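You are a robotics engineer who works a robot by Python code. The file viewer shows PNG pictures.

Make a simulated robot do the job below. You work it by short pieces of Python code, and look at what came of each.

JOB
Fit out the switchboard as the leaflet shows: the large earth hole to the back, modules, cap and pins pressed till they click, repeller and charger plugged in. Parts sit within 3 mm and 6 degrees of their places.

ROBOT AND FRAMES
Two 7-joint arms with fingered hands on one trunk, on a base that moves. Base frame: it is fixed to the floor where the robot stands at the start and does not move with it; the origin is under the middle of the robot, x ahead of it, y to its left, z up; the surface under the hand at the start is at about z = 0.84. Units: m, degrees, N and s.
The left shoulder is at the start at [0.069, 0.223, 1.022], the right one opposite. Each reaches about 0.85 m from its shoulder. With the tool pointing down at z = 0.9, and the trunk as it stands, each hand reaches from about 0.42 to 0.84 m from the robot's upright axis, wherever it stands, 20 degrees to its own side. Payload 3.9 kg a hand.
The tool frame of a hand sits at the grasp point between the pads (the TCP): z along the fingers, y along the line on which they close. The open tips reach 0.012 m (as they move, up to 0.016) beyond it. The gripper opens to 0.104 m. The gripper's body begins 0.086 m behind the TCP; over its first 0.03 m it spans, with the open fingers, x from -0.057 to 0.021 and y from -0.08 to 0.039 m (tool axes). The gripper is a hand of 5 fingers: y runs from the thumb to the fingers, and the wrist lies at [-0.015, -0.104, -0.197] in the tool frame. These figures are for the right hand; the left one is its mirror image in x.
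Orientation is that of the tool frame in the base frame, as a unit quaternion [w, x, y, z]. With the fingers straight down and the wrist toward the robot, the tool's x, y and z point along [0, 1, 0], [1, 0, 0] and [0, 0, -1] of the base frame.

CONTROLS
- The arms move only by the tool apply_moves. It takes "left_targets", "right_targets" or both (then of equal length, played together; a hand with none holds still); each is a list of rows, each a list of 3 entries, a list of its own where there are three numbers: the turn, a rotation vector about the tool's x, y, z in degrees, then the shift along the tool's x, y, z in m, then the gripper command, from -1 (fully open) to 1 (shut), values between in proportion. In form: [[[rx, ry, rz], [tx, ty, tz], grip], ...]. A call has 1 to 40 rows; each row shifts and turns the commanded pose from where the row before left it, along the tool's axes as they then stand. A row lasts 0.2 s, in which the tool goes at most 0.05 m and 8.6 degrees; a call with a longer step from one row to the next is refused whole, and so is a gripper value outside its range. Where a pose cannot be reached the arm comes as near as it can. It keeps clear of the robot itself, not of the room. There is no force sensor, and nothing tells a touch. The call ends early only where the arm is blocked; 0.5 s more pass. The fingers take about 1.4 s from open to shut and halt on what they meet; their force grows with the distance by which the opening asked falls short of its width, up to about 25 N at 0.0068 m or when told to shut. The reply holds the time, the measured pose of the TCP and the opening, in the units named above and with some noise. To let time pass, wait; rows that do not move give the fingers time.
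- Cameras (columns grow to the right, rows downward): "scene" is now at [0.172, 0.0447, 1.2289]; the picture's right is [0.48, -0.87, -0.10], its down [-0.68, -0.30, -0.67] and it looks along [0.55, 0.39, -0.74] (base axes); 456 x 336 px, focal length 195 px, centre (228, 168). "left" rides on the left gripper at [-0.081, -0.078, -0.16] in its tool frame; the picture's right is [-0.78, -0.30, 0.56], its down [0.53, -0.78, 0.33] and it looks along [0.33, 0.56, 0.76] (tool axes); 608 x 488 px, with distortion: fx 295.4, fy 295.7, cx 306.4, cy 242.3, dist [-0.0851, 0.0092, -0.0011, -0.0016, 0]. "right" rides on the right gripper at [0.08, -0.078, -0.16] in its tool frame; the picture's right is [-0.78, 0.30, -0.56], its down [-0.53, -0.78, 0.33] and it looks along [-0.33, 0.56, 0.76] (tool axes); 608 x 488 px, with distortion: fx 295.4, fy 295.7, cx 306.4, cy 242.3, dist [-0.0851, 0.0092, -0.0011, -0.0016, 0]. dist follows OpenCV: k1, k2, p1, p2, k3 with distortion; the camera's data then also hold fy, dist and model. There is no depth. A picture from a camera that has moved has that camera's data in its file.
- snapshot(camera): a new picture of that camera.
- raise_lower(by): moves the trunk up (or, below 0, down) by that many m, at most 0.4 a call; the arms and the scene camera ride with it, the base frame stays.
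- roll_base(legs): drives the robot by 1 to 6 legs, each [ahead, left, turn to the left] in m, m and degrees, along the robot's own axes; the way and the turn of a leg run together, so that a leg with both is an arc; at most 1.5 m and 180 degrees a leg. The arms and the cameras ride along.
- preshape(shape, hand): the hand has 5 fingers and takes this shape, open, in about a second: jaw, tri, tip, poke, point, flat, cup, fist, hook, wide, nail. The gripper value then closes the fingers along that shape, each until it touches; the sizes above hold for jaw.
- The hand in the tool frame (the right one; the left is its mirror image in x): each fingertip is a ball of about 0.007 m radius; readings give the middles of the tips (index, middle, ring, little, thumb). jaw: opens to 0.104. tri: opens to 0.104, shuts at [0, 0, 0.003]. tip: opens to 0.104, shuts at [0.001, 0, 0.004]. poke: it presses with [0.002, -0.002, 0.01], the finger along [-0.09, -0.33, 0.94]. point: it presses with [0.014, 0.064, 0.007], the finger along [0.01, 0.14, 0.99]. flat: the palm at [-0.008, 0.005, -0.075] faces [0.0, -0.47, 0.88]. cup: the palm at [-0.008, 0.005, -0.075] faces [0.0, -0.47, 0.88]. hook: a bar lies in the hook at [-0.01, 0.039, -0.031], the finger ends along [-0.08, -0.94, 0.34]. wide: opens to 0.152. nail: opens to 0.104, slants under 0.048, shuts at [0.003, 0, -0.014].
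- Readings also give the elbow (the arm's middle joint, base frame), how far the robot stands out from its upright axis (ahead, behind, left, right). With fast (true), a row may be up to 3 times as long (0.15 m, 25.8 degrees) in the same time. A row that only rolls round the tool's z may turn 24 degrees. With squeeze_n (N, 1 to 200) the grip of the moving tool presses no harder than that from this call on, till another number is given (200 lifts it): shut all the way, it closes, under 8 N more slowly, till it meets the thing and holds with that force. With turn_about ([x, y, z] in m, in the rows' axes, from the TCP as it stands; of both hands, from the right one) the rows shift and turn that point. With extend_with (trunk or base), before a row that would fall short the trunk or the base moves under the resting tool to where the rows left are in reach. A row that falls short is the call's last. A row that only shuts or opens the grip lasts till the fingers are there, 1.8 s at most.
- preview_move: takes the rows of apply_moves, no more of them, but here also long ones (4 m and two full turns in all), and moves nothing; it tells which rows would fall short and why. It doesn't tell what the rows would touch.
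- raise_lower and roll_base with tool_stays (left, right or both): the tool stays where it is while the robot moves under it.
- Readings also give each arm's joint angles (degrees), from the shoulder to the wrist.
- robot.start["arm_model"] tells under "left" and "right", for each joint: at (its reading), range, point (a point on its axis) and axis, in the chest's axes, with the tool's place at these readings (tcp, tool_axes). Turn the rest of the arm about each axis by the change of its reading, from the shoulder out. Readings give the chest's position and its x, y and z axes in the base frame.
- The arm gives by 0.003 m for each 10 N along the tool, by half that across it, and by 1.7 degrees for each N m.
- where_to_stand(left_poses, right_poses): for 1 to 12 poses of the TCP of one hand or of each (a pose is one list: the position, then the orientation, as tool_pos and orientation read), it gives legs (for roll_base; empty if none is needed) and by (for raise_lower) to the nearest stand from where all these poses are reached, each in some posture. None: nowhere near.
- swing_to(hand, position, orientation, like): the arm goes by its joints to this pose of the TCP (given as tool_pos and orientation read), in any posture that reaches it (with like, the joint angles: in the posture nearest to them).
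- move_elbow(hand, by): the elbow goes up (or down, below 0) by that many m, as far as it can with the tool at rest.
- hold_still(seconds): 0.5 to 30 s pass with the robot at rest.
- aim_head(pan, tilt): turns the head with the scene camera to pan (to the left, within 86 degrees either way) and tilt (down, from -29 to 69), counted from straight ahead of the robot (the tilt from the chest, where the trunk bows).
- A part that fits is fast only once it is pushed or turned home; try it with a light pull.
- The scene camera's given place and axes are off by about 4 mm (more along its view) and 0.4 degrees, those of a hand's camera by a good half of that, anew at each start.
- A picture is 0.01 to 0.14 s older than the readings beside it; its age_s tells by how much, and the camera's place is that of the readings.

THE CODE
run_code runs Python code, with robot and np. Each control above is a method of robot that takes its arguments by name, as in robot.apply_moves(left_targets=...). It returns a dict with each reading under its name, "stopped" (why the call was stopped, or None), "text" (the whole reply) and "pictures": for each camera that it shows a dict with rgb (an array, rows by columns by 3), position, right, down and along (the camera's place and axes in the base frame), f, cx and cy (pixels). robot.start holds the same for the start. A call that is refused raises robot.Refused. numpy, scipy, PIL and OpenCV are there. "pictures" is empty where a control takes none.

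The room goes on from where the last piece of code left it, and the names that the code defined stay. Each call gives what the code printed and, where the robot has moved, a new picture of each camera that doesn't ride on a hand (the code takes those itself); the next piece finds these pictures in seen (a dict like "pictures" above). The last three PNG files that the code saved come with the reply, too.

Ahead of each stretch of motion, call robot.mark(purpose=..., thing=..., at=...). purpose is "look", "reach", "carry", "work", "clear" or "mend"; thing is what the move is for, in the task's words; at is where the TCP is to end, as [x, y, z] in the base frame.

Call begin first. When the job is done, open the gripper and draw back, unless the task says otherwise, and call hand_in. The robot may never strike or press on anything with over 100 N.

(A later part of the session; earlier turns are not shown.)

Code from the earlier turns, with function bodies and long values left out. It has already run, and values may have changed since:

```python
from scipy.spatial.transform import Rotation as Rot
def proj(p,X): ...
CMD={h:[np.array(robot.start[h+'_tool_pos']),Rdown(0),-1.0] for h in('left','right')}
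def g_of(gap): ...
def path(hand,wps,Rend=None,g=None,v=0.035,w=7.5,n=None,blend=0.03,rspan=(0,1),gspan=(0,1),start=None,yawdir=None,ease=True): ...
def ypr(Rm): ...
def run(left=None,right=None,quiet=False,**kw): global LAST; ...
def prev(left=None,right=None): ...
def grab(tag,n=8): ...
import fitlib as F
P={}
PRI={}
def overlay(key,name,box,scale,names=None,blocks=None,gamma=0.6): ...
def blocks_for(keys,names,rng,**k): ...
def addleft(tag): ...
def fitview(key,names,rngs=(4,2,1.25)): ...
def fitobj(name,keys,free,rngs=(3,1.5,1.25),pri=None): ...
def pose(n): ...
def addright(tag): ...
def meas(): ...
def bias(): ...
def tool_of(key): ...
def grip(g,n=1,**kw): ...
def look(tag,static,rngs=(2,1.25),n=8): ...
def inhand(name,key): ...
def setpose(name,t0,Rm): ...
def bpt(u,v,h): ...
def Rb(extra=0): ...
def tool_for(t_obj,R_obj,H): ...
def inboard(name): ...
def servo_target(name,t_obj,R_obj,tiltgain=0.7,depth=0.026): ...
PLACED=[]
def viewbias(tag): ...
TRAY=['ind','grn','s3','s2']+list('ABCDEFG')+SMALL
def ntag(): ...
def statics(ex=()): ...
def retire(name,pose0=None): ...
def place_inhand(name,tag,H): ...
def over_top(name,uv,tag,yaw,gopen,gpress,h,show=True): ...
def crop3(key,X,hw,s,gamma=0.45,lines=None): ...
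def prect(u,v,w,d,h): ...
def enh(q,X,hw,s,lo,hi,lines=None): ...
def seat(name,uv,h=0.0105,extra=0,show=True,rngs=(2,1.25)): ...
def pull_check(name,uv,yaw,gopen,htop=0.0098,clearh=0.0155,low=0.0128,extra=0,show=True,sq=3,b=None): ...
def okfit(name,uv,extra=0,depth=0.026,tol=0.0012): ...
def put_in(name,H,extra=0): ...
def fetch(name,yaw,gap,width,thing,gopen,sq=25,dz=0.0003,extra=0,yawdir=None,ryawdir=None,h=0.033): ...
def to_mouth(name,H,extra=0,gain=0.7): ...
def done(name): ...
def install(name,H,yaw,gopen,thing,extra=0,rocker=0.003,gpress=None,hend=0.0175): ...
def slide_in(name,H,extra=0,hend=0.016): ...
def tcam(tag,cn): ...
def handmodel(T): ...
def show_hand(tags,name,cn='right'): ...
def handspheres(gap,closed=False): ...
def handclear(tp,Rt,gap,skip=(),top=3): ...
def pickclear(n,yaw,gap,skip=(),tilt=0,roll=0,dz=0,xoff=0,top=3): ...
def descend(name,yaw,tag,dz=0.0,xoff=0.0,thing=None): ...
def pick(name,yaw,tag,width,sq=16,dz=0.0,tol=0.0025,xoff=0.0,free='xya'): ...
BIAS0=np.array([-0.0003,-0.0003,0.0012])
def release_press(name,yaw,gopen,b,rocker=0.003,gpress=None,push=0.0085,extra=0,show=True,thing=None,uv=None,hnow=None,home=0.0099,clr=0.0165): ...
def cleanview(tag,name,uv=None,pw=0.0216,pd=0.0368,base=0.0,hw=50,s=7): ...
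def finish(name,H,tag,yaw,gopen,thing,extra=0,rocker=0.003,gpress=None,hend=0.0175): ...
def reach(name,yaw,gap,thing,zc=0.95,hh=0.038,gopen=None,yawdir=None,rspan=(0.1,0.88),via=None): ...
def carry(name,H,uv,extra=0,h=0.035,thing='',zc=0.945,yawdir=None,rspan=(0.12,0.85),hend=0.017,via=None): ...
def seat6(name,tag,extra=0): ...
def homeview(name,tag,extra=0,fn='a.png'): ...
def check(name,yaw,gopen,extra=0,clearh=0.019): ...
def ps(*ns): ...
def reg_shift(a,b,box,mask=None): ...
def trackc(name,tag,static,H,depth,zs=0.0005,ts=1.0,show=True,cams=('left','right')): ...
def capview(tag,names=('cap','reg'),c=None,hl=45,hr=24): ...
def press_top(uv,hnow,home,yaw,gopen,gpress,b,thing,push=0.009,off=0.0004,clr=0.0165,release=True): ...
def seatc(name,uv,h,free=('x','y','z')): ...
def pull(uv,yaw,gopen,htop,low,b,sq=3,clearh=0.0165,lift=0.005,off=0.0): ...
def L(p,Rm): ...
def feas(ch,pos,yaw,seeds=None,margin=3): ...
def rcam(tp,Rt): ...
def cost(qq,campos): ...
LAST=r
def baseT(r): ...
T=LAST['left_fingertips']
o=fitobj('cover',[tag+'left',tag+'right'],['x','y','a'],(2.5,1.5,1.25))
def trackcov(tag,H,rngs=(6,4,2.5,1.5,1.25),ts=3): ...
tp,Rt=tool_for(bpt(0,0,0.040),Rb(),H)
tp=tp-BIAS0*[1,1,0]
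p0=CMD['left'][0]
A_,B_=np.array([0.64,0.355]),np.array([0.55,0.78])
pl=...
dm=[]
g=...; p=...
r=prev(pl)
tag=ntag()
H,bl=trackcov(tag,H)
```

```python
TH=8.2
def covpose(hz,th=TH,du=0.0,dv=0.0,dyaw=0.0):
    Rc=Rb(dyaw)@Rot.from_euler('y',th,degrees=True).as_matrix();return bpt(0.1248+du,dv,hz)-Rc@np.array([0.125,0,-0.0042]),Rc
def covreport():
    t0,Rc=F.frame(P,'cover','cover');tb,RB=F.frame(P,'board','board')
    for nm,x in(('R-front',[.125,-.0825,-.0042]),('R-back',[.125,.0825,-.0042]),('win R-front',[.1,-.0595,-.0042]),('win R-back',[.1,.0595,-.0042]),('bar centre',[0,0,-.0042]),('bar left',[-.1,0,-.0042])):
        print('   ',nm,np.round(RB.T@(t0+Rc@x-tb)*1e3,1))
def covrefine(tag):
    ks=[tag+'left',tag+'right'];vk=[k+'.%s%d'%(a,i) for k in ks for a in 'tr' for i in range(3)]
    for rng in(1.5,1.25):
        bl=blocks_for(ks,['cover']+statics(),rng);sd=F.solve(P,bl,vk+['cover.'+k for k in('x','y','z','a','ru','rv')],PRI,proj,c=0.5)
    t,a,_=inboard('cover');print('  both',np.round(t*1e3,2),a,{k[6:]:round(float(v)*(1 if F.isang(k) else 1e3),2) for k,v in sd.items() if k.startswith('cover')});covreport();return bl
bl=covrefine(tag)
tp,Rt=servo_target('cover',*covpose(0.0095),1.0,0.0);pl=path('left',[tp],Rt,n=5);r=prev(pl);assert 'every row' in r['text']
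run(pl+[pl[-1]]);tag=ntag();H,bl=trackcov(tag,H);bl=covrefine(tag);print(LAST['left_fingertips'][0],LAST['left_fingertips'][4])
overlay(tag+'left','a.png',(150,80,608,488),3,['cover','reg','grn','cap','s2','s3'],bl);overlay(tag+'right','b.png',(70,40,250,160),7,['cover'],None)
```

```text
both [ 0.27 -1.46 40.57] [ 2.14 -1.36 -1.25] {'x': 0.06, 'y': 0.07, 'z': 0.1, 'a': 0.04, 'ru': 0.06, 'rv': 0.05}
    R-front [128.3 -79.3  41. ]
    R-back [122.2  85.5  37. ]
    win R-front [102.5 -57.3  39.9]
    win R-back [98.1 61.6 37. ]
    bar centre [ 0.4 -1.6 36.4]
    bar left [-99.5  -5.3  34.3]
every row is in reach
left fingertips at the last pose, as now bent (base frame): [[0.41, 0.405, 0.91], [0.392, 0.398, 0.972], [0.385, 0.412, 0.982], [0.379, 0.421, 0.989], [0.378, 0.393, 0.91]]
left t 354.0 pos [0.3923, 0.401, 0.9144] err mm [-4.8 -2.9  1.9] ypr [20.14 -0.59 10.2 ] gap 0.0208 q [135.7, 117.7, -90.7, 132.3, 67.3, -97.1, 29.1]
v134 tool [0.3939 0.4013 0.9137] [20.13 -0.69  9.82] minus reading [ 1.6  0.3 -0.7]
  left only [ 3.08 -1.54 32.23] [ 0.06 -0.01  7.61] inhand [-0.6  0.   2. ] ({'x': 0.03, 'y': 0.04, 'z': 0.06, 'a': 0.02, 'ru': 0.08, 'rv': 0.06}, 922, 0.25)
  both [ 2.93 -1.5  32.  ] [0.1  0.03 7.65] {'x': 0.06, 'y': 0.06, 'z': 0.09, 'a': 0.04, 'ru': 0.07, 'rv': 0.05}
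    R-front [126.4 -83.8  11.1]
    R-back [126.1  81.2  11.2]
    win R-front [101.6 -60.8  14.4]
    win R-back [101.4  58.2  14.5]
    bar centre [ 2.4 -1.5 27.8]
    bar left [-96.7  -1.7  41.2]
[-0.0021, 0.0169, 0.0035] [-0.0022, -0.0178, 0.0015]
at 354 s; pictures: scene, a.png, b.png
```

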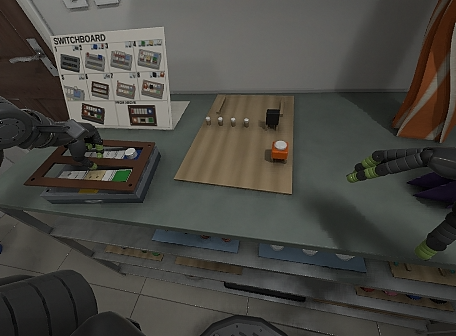

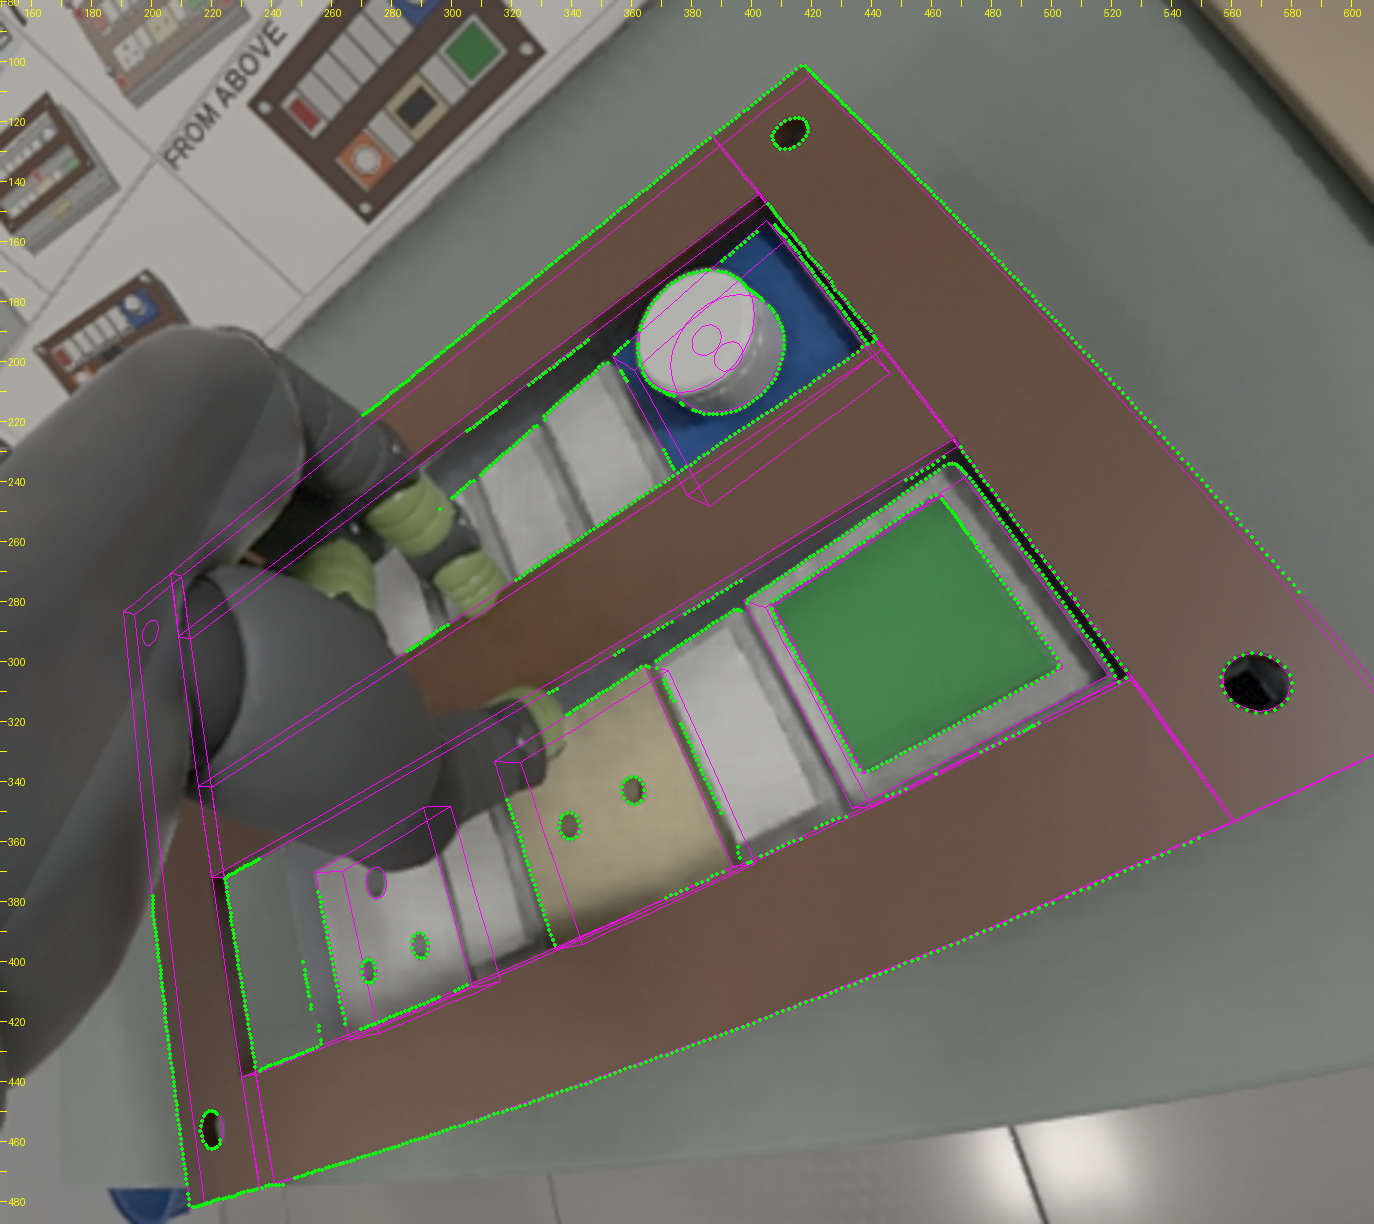

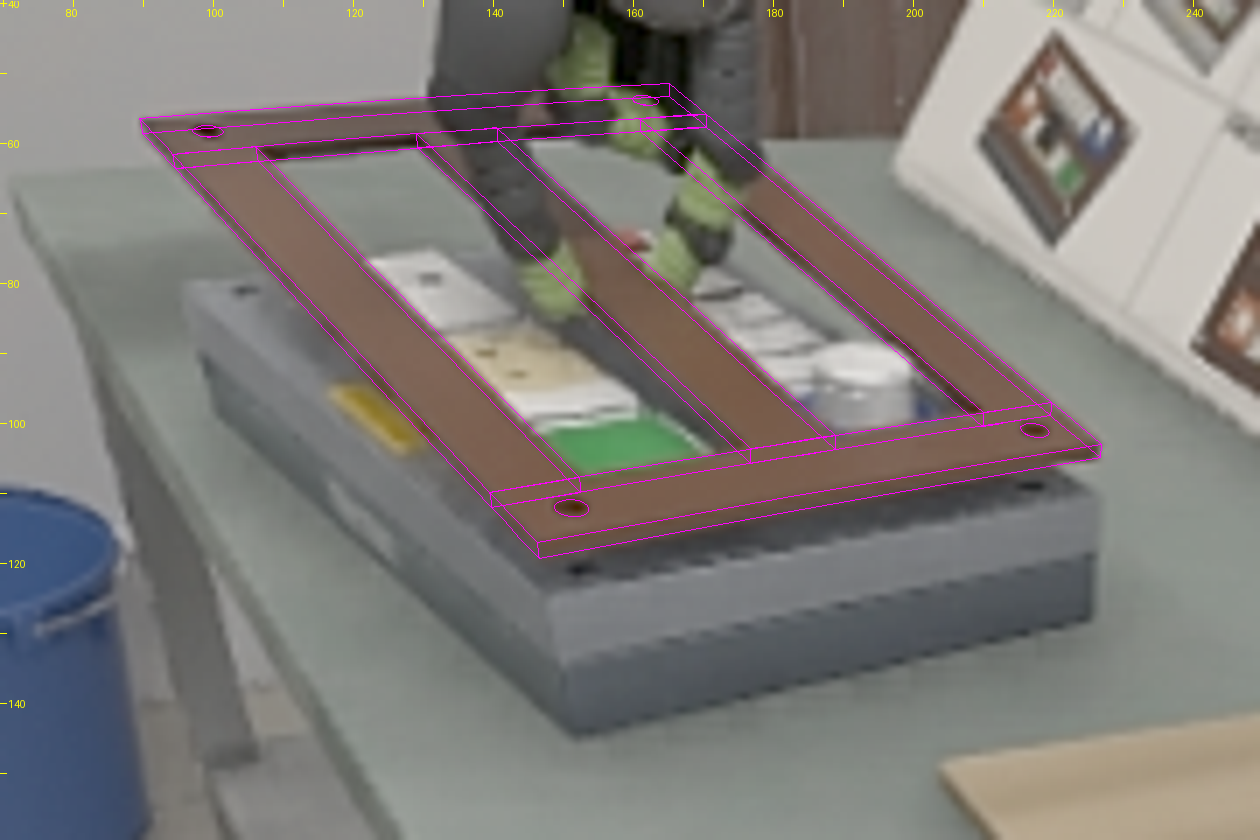

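```python
tp,Rt=servo_target('cover',*covpose(0.0085,th=8.0,du=0.0002,dv=-0.0002),1.0,0.0);pl=path('left',[tp],Rt,n=2)
run(pl+[pl[-1]],squeeze_n=8);tag=ntag();H,bl=trackcov(tag,H);bl=covrefine(tag);print(LAST['left_fingertips'][0],LAST['left_fingertips'][4])
overlay(tag+'left','a.png',(330,120,600,380),4,['cover','reg','grn'],None)
```

```text
left t 355.0 pos [0.3953, 0.4013, 0.9121] err mm [-2.6 -4.1  1.5] ypr [20.14 -0.59 10.2 ] gap 0.0214 q [136.8, 117.6, -91.5, 132.2, 66.9, -97.3, 29.0]
v135 tool [0.3949 0.4017 0.9122] [20.22 -0.6  10.09] minus reading [-0.4  0.4  0.1]
  left only [ 2.41 -1.21 30.45] [2.91 0.43 8.02] inhand [-0.1 -0.7  2.4] ({'x': 0.04, 'y': 0.04, 'z': 0.06, 'a': 0.02, 'ru': 0.08, 'rv': 0.06}, 863, 0.27)
  both [ 2.37 -1.19 30.38] [2.91 0.41 8.  ] {'x': 0.06, 'y': 0.06, 'z': 0.1, 'a': 0.04, 'ru': 0.07, 'rv': 0.06}
    R-front [129.4 -77.3   7.7]
    R-back [121.4  87.5  10. ]
    win R-front [103.6 -55.6  11.5]
    win R-back [97.8 63.3 13.2]
    bar centre [ 1.8 -1.2 26.2]
    bar left [-97.1  -6.2  40.1]
[-0.0009, 0.0161, 0.0041] [-0.0017, -0.0184, 0.003]
at 355 s; pictures: scene, a.png
```

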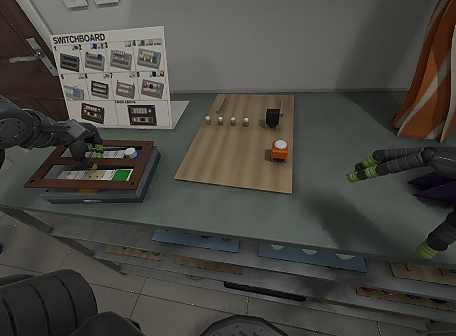

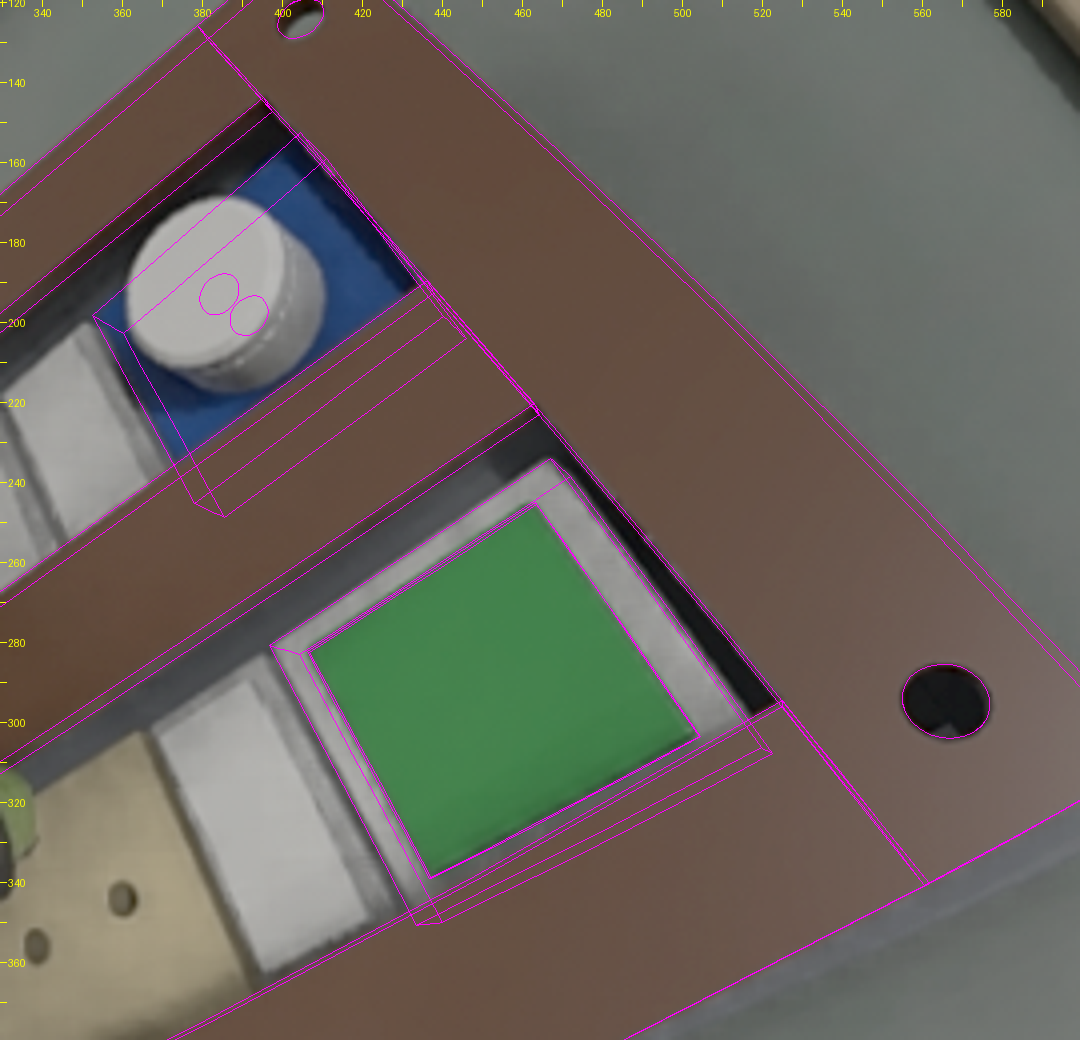

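```python
tp,Rt=servo_target('cover',*covpose(0.009,th=8.0,du=0.0002,dv=-0.0002,dyaw=0.1),1.0,0.0);pl=path('left',[tp],Rt,n=3)
run(pl+[pl[-1]]);tag=ntag();H,bl=trackcov(tag,H);bl=covrefine(tag);print(LAST['left_fingertips'][0],LAST['left_fingertips'][4])
overlay(tag+'left','a.png',(330,120,600,380),4,['cover','reg','grn'],None)
```

```text
left t 356.0 pos [0.3959, 0.4012, 0.9115] err mm [-2.7 -4.8  0.8] ypr [17.32  0.07 10.35] gap 0.0203 q [136.7, 117.7, -91.2, 131.2, 68.5, -96.4, 25.8]
v136 tool [0.3956 0.4024 0.912 ] [17.45  0.07 10.11] minus reading [-0.3  1.2  0.5]
  left only [ 1.43 -0.23 29.99] [-0.58  0.46  7.27] inhand [ 0.4 -0.7  2.7] ({'x': 0.04, 'y': 0.05, 'z': 0.06, 'a': 0.02, 'ru': 0.08, 'rv': 0.06}, 855, 0.22)
  both [ 1.47 -0.18 29.86] [-0.56  0.54  7.38] {'x': 0.06, 'y': 0.06, 'z': 0.09, 'a': 0.04, 'ru': 0.07, 'rv': 0.06}
    R-front [124.  -83.8   8.9]
    R-back [125.8  81.1  10.3]
    win R-front [ 99.4 -60.6  12.3]
    win R-back [100.7  58.4  13.3]
    bar centre [ 0.9 -0.1 25.7]
    bar left [-98.2   0.8  38.6]
[-0.0007, 0.0156, 0.0034] [-0.0015, -0.0182, 0.0032]
at 356 s; pictures: scene, a.png
```

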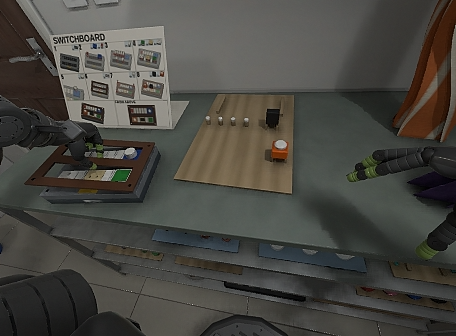

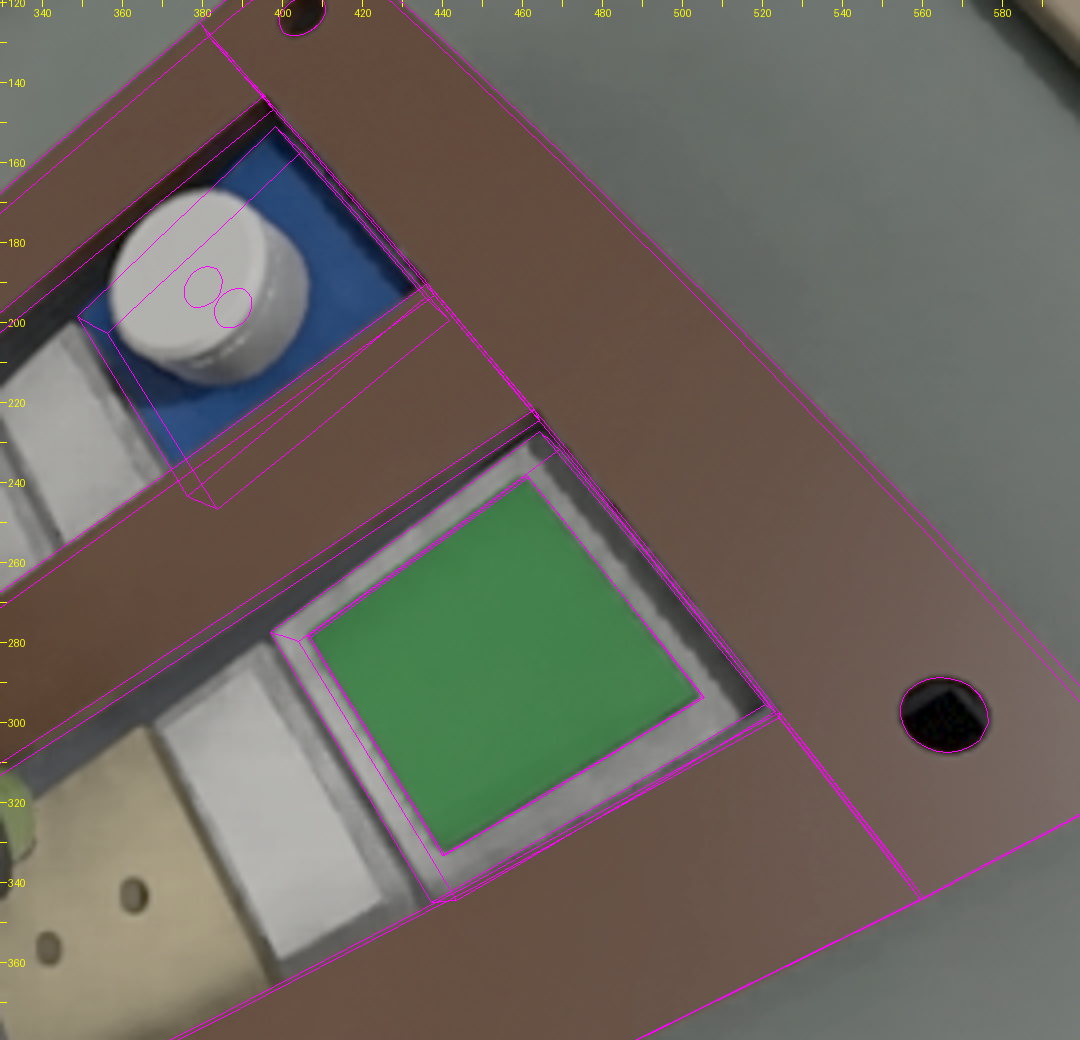

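```python
tp,Rt=servo_target('cover',*covpose(0.009,th=7.7,du=0.0003,dv=0.0,dyaw=0.0),1.0,0.0)
run([(tp,Rt,1.0),(tp-[0,0,0.002],Rt,1.0),(tp-[0,0,0.0055],Rt,1.0),(tp-[0,0,0.0055],Rt,1.0)]);tag=ntag();H,bl=trackcov(tag,H);bl=covrefine(tag);print(LAST['left_fingertips'][0],LAST['left_fingertips'][4])
overlay(tag+'left','a.png',(330,120,600,380),4,['cover','reg','grn'],None);overlay(tag+'right','b.png',(70,40,250,160),7,[],None)
```

```text
left t 357.0 pos [0.3957, 0.4025, 0.9054] err mm [-3.2 -3.3  0.2] ypr [17.79  0.65 10.61] gap 0.0212 q [135.8, 117.7, -92.2, 131.3, 67.6, -95.9, 26.5]
v137 tool [0.3962 0.4026 0.9059] [17.9   0.64 10.53] minus reading [0.5 0.1 0.5]
  left only [ 1.06  0.52 24.14] [-0.87 -0.94  6.57] inhand [ 0.9 -0.5  2.6] ({'x': 0.03, 'y': 0.05, 'z': 0.06, 'a': 0.02, 'ru': 0.08, 'rv': 0.06}, 844, 0.22)
  both [ 1.04  0.53 24.07] [-0.84 -0.94  6.59] {'x': 0.06, 'y': 0.06, 'z': 0.09, 'a': 0.04, 'ru': 0.08, 'rv': 0.06}
    R-front [123.7 -83.9   7. ]
    R-back [125.8  81.1   4.1]
    win R-front [ 99.1 -60.5   9.5]
    win R-back [100.6  58.5   7.4]
    bar centre [ 0.6  0.5 19.9]
    bar left [-98.8   1.9  31.4]
[-0.0007, 0.0156, 0.0034] [-0.0015, -0.0182, 0.0032]
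at 357 s; pictures: scene, a.png, b.png
```

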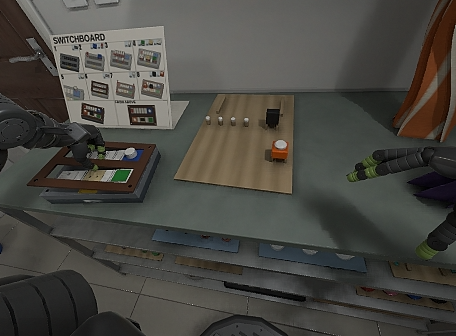

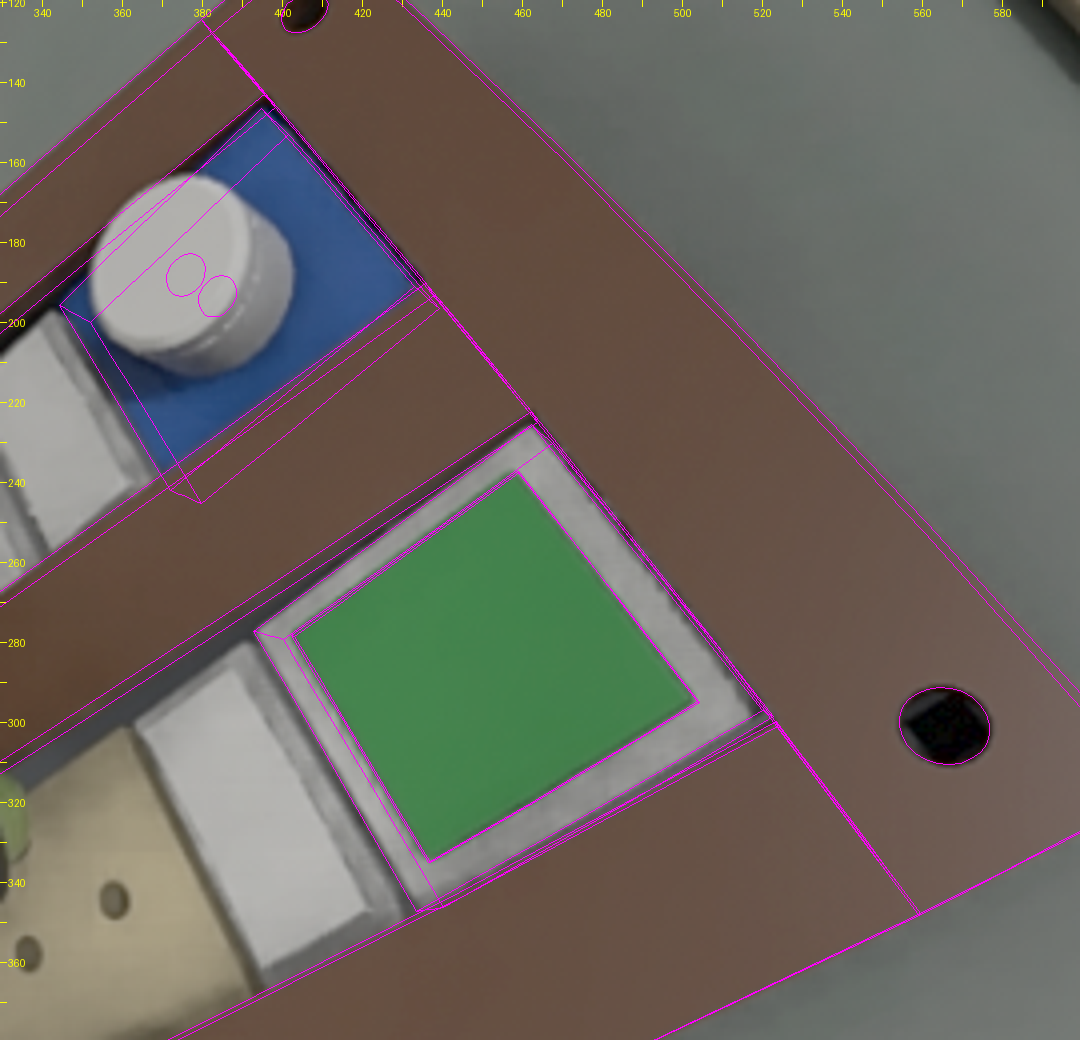

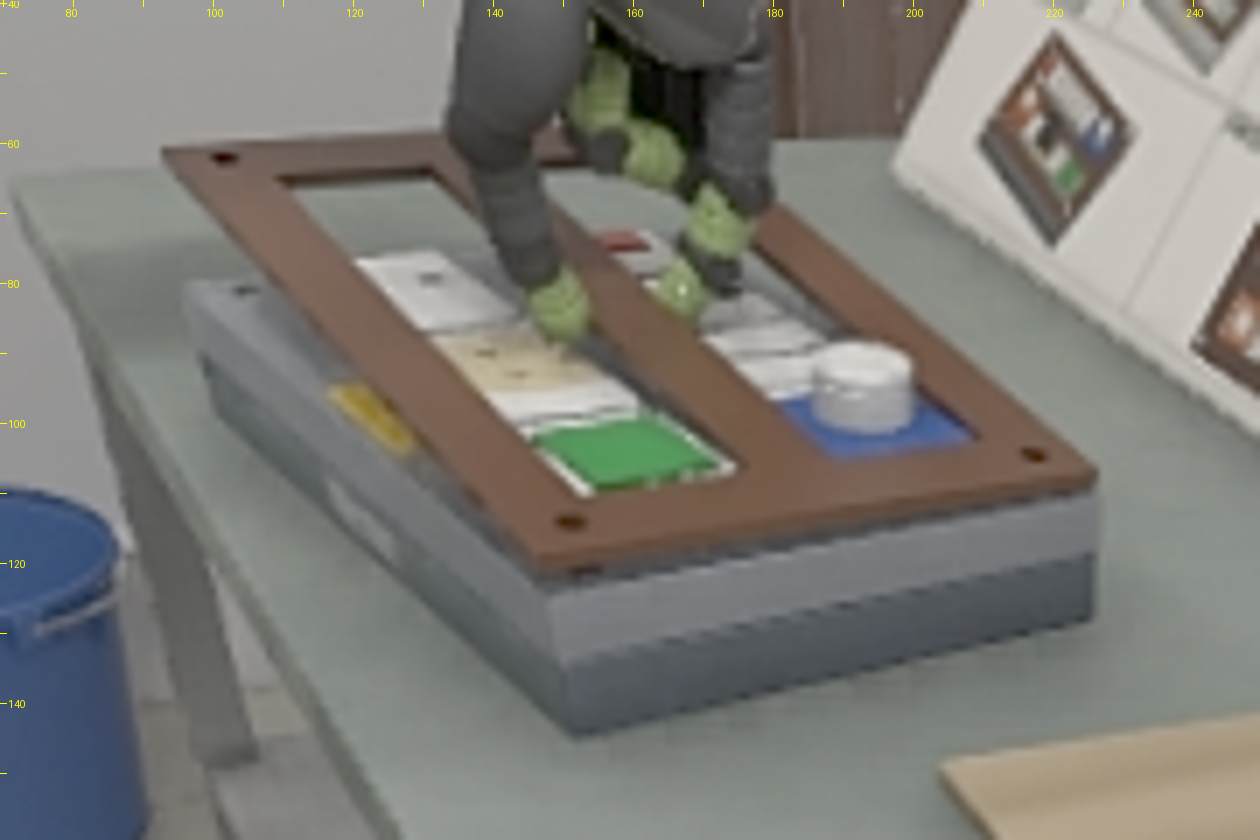

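```python
p,Rt,g=CMD['left'];RB=Rb();t0=F.frame(P,'cover','cover')[0]
dR=Rot.from_rotvec(np.radians(0.95*RB[:,2]+1.3*RB[:,1])).as_matrix()
tp=t0+dR@(p-t0)+RB@[0.0006,-0.0004,0];Rt=dR@Rt
pl=path('left',[tp],Rt,n=3);run(pl+[pl[-1]]);tag=ntag();H,bl=trackcov(tag,H);bl=covrefine(tag);print(LAST['left_fingertips'][0],LAST['left_fingertips'][4])
overlay(tag+'left','a.png',(330,120,600,380),4,['cover','reg','grn'],None);overlay(tag+'right','b.png',(70,40,250,160),7,[],None)
```

```text
left t 358.2 pos [0.3967, 0.4024, 0.9051] err mm [-2.  -2.7 -0.1] ypr [18.91  0.92 11.91] gap 0.0212 q [135.1, 116.8, -92.2, 132.0, 66.3, -96.9, 28.2]
v138 tool [0.3961 0.402  0.9052] [19.01  0.85 11.77] minus reading [-0.6 -0.4  0.1]
  left only [ 0.43  0.23 23.4 ] [-0.64 -1.27  7.36] inhand [ 1.9 -0.5  2.9] ({'x': 0.03, 'y': 0.05, 'z': 0.07, 'a': 0.02, 'ru': 0.09, 'rv': 0.06}, 731, 0.33)
  both [ 1.32  0.21 23.51] [-0.63 -1.35  7.49] {'x': 0.06, 'y': 0.07, 'z': 0.09, 'a': 0.04, 'ru': 0.08, 'rv': 0.06}
    R-front [124.1 -83.7   5.1]
    R-back [125.3  81.2   1. ]
    win R-front [ 99.4 -60.5   7.8]
    win R-back [100.4  58.5   4.8]
    bar centre [ 0.8  0.1 19.3]
    bar left [-98.4   1.2  32.4]
[-0.0007, 0.0156, 0.0034] [-0.0002, -0.0189, 0.0032]
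at 358 s; pictures: scene, a.png, b.png
```

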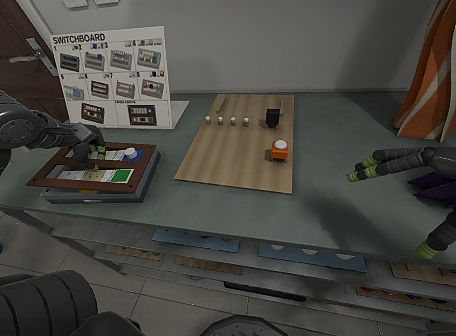

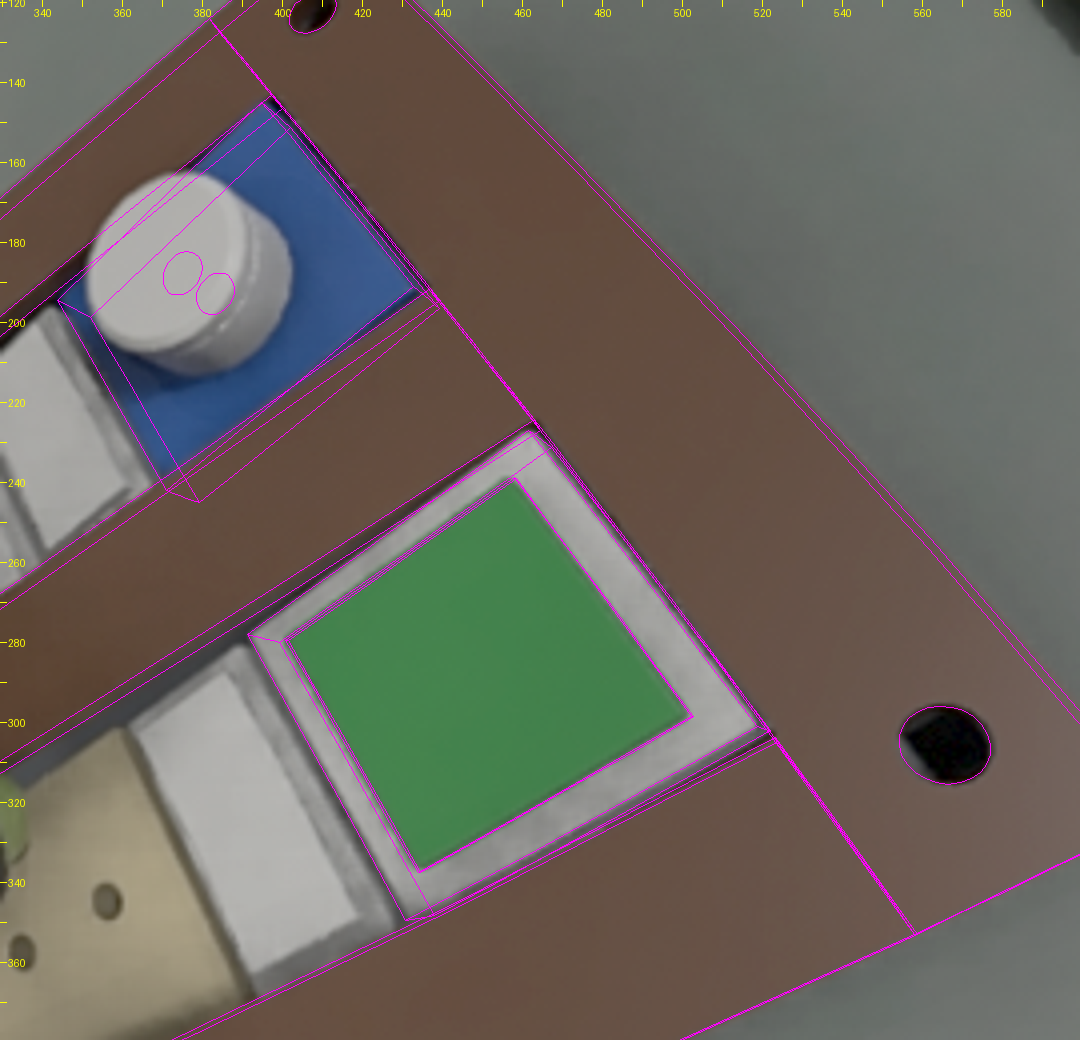

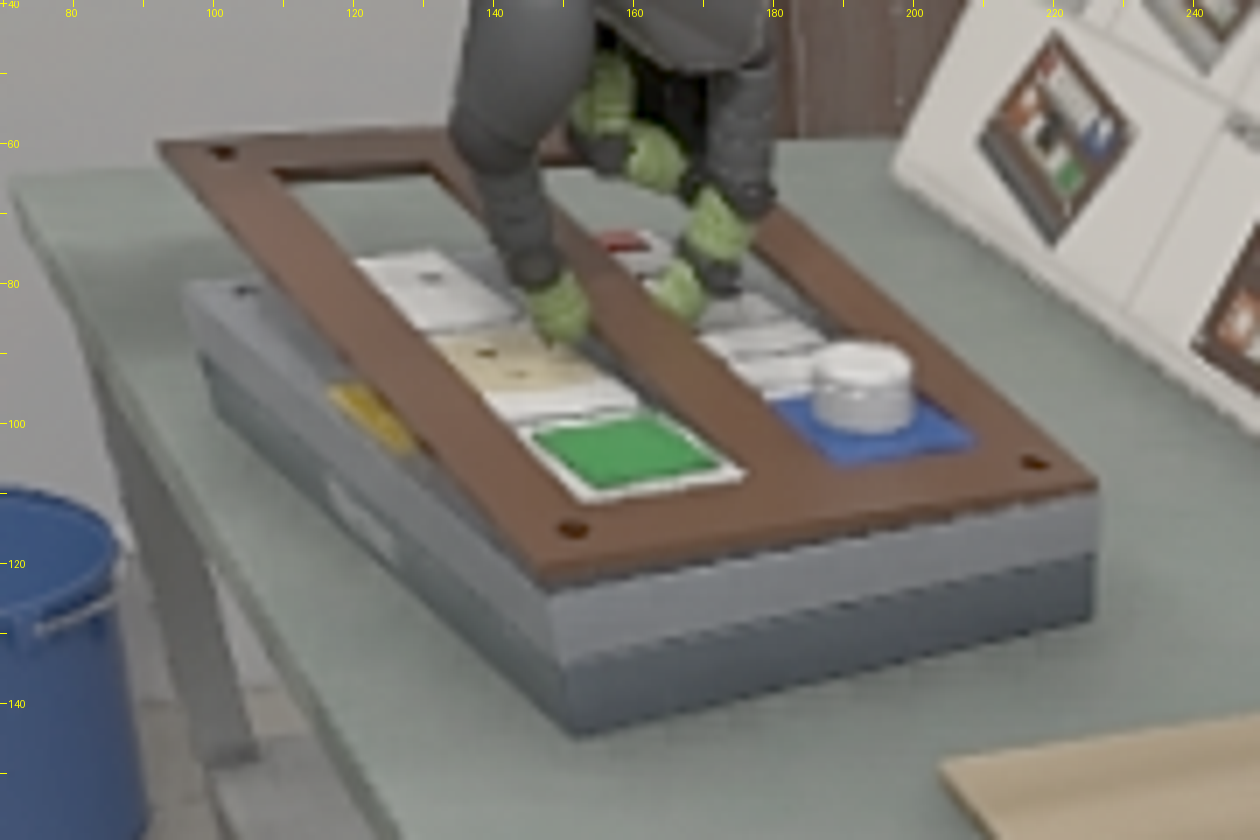

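```python
p,Rt,g=CMD['left'];t0=F.frame(P,'cover','cover')[0]
dR=Rot.from_rotvec(np.radians(0.5*RB[:,2]+1.0*RB[:,0])).as_matrix()
tp=t0+dR@(p-t0)+RB@[0.0002,-0.0005,-0.002];Rt=dR@Rt
pl=path('left',[tp],Rt,n=2);run(pl+[pl[-1]]);tag=ntag();H,bl=trackcov(tag,H);bl=covrefine(tag);print(LAST['left_fingertips'][0],LAST['left_fingertips'][4])
overlay(tag+'right','b.png',(70,40,250,160),7,[],None)
```

```text
left t 359.0 pos [0.3953, 0.4023, 0.9048] err mm [-3.  -2.4  1.5] ypr [19.61 -0.33 11.89] gap 0.0212 q [135.0, 117.6, -92.3, 133.1, 65.3, -96.2, 28.9]
v139 tool [0.3955 0.4016 0.9049] [19.54 -0.38 11.85] minus reading [ 0.2 -0.7  0.1]
  left only [ 1.64 -0.39 23.22] [-0.33 -0.35  8.05] inhand [ 1.  -0.4  2.5] ({'x': 0.03, 'y': 0.05, 'z': 0.06, 'a': 0.02, 'ru': 0.08, 'rv': 0.06}, 772, 0.22)
  both [ 1.7  -0.44 23.19] [-0.26 -0.3   8.13] {'x': 0.06, 'y': 0.07, 'z': 0.09, 'a': 0.04, 'ru': 0.07, 'rv': 0.05}
    R-front [124.5 -83.5   1.8]
    R-back [125.1  81.5   0.8]
    win R-front [ 99.9 -60.4   5.2]
    win R-back [100.3  58.6   4.5]
    bar centre [ 1.1 -0.5 19. ]
    bar left [-97.9   0.   33.2]
[-0.0007, 0.0156, 0.0034] [-0.0002, -0.0189, 0.0032]
at 359 s; pictures: scene, b.png
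```

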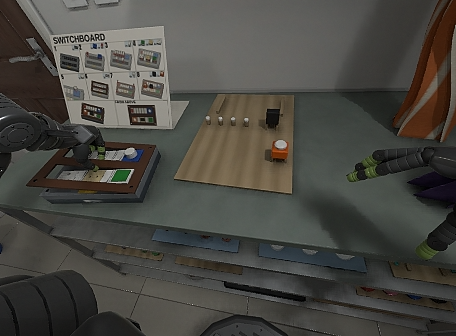

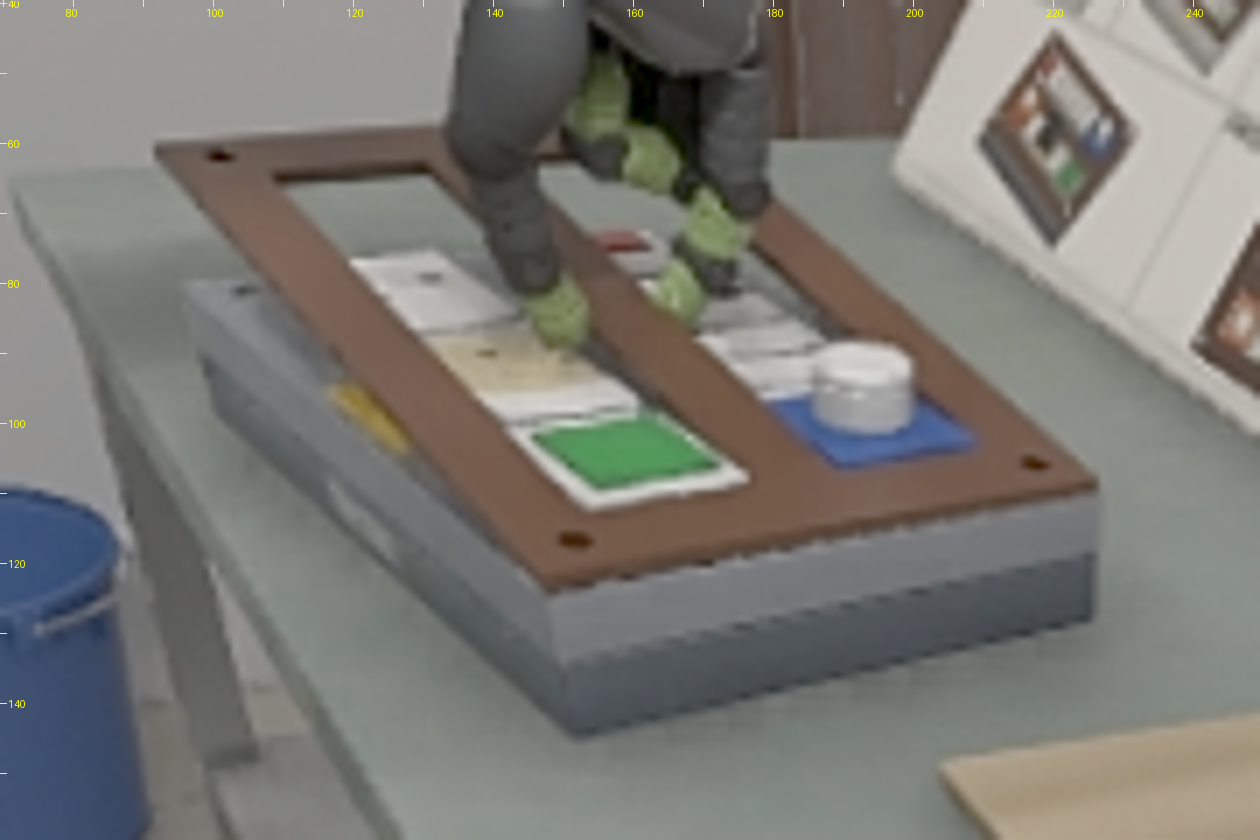

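```python
robot.mark(purpose='clear',thing='cover frame',at=(CMD['left'][0]+[0,0,0.04]).tolist())
grip(g_of(0.034),n=2)
tag=ntag();setpose('cover',bpt(0,0,0.0042),Rb());d=grab(tag);addleft(tag);addright(tag)
overlay(tag+'left','a.png',(150,80,608,488),3,[],None);overlay(tag+'right','b.png',(70,40,250,160),7,[],None)
```

```text
left t 360.8 pos [0.3948, 0.4023, 0.9053] err mm [-3.5 -2.4  2. ] ypr [19.61 -0.33 11.89] gap 0.0353 q [135.0, 117.6, -92.3, 133.1, 65.3, -96.3, 29.0]
at 361 s; pictures: scene, a.png, b.png
```

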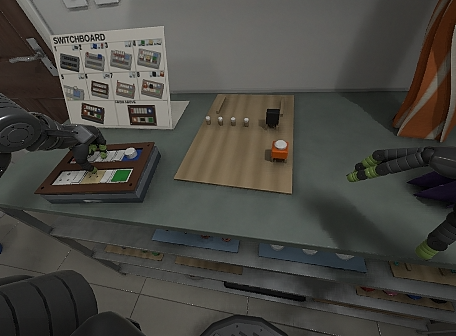

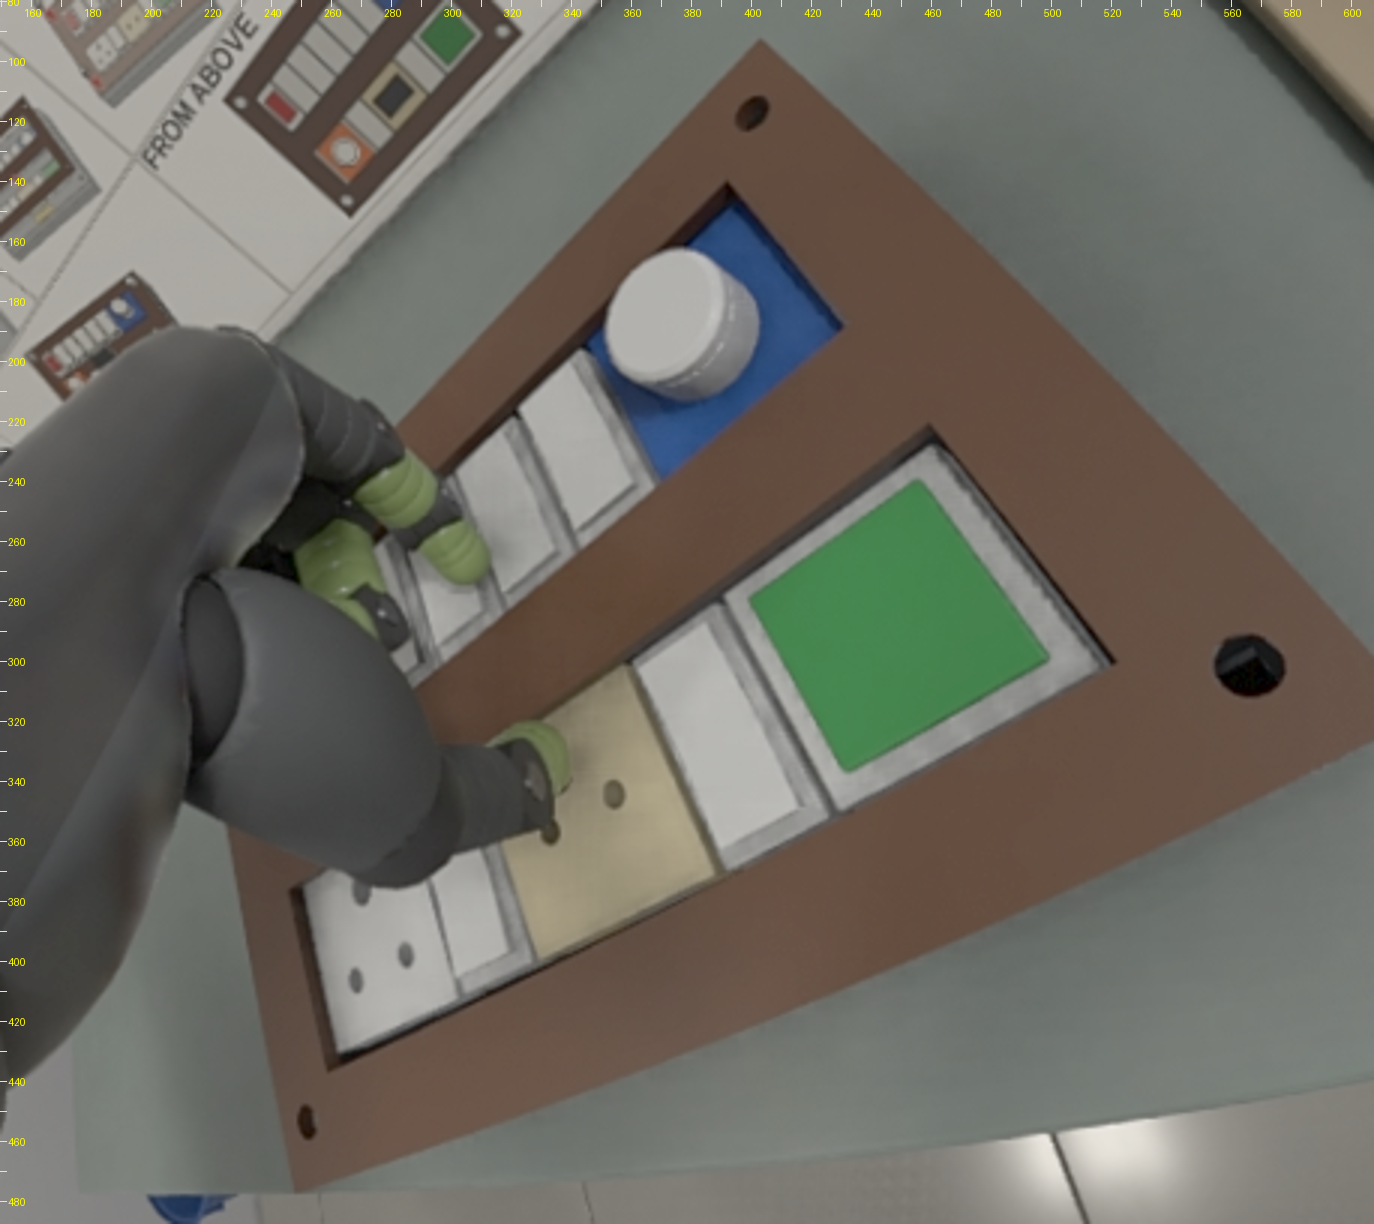

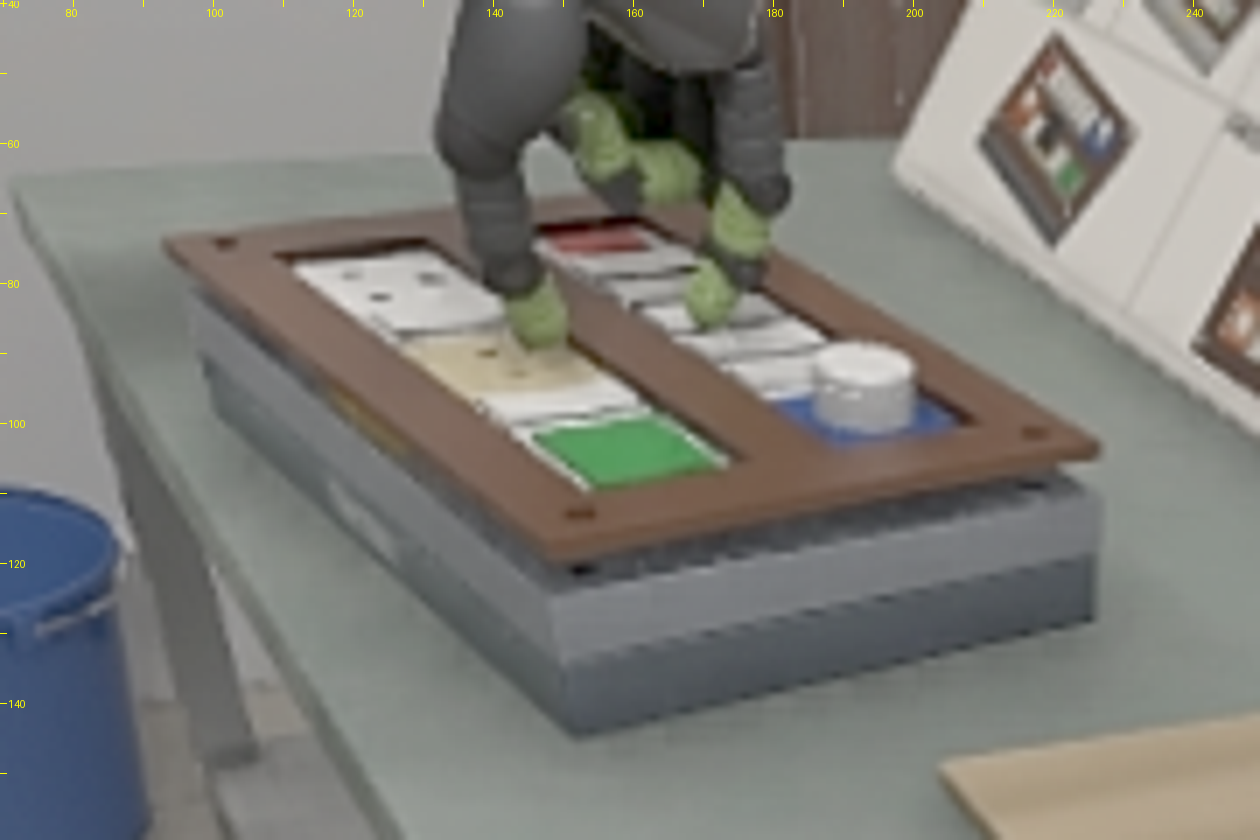

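```python
for k in('left','right'):
    for j in('t0','t1','t2','r0','r1','r2'):P[tag+k+'.'+j]=P['v139'+k+'.'+j]
setpose('cover',bpt(0,-0.001,0.014),Rb())
o=fitobj('cover',[tag+'left',tag+'right'],['x','y','z','a','ru','rv'],(6,4,2.5,1.5));bl=covrefine(tag)
def covcorners():
    t0,Rc=F.frame(P,'cover','cover');tb,RB=F.frame(P,'board','board')
    for v in(0.0595,0.0125,-0.0125,-0.0595):print('   ',[np.round(RB.T@(t0+Rc@[u,v,-0.0042]-tb)*1e3,1).tolist() for u in(-.1,0,.1)])
covcorners();tp,Rt=tool_of(tag+'left');print('tips',[np.round(RB.T@(tp+Rt@np.array(LAST['left_fingertips'][i])-bpt(0,0,0))*1e3,1) for i in(0,4)])
for n in PLACED:print(n,np.round(inboard(n)[0]*1e3,1),inboard(n)[1])
overlay(tag+'left','a.png',(230,130,540,450),4,['cover'],None);overlay(tag+'left','b.png',(230,130,540,450),4,PLACED,None)
```

```text
both [ 0.57 -1.53 15.34] [0.89 0.12 0.05] {'x': 0.05, 'y': 0.06, 'z': 0.1, 'a': 0.03, 'ru': 0.08, 'rv': 0.06}
    R-front [126.8 -82.1  10.9]
    R-back [124.3  82.9  11.2]
    win R-front [101.5 -59.5  10.9]
    win R-back [99.6 59.5 11.2]
    bar centre [ 0.6 -1.5 11.1]
    bar left [-99.4  -3.1  11.2]
    [[-100.4, 56.4, 11.3], [-0.4, 58.0, 11.3], [99.6, 59.5, 11.2]]
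    [[-99.6, 9.4, 11.2], [0.4, 11.0, 11.2], [100.4, 12.5, 11.1]]
    [[-99.2, -15.6, 11.2], [0.8, -14.0, 11.1], [100.7, -12.5, 11.0]]
    [[-98.5, -62.6, 11.1], [1.5, -61.0, 11.0], [101.5, -59.5, 10.9]]
tips [array([ 2.9, 27.1, 22. ]), array([  2.4, -25.8,  22.9])]
reg [75.  36.   9.9] [ 0. -0.  0.]
ind [-87.5  36.    9.9] [ 0. -0.  0.]
A [-62.5  36.    9.9] [ 0. -0.  0.]
G [-37.8  36.    9.9] [-1.3 -0.   0. ]
C [-12.6  36.    9.9] [-0.36 -0.    0.  ]
B [12.4 35.8  9.9] [ 0.25 -0.    0.  ]
F [37.5 36.   9.9] [ 0. -0.  0.]
E [-37.6 -35.9   9.9] [ 0.07 -0.    0.  ]
D [ 37.5 -36.    9.9] [ 0. -0.  0.]
s3 [-74.9 -36.    9.9] [-0.38 -0.    0.  ]
s2 [  0.  -36.    9.9] [ 0. -0.  0.]
grn [ 75.  -36.    9.9] [ 0. -0.  0.]
cap [75.2 35.8 25.9] [ 0. -0.  0.]
at 361 s; pictures: a.png, b.png
```

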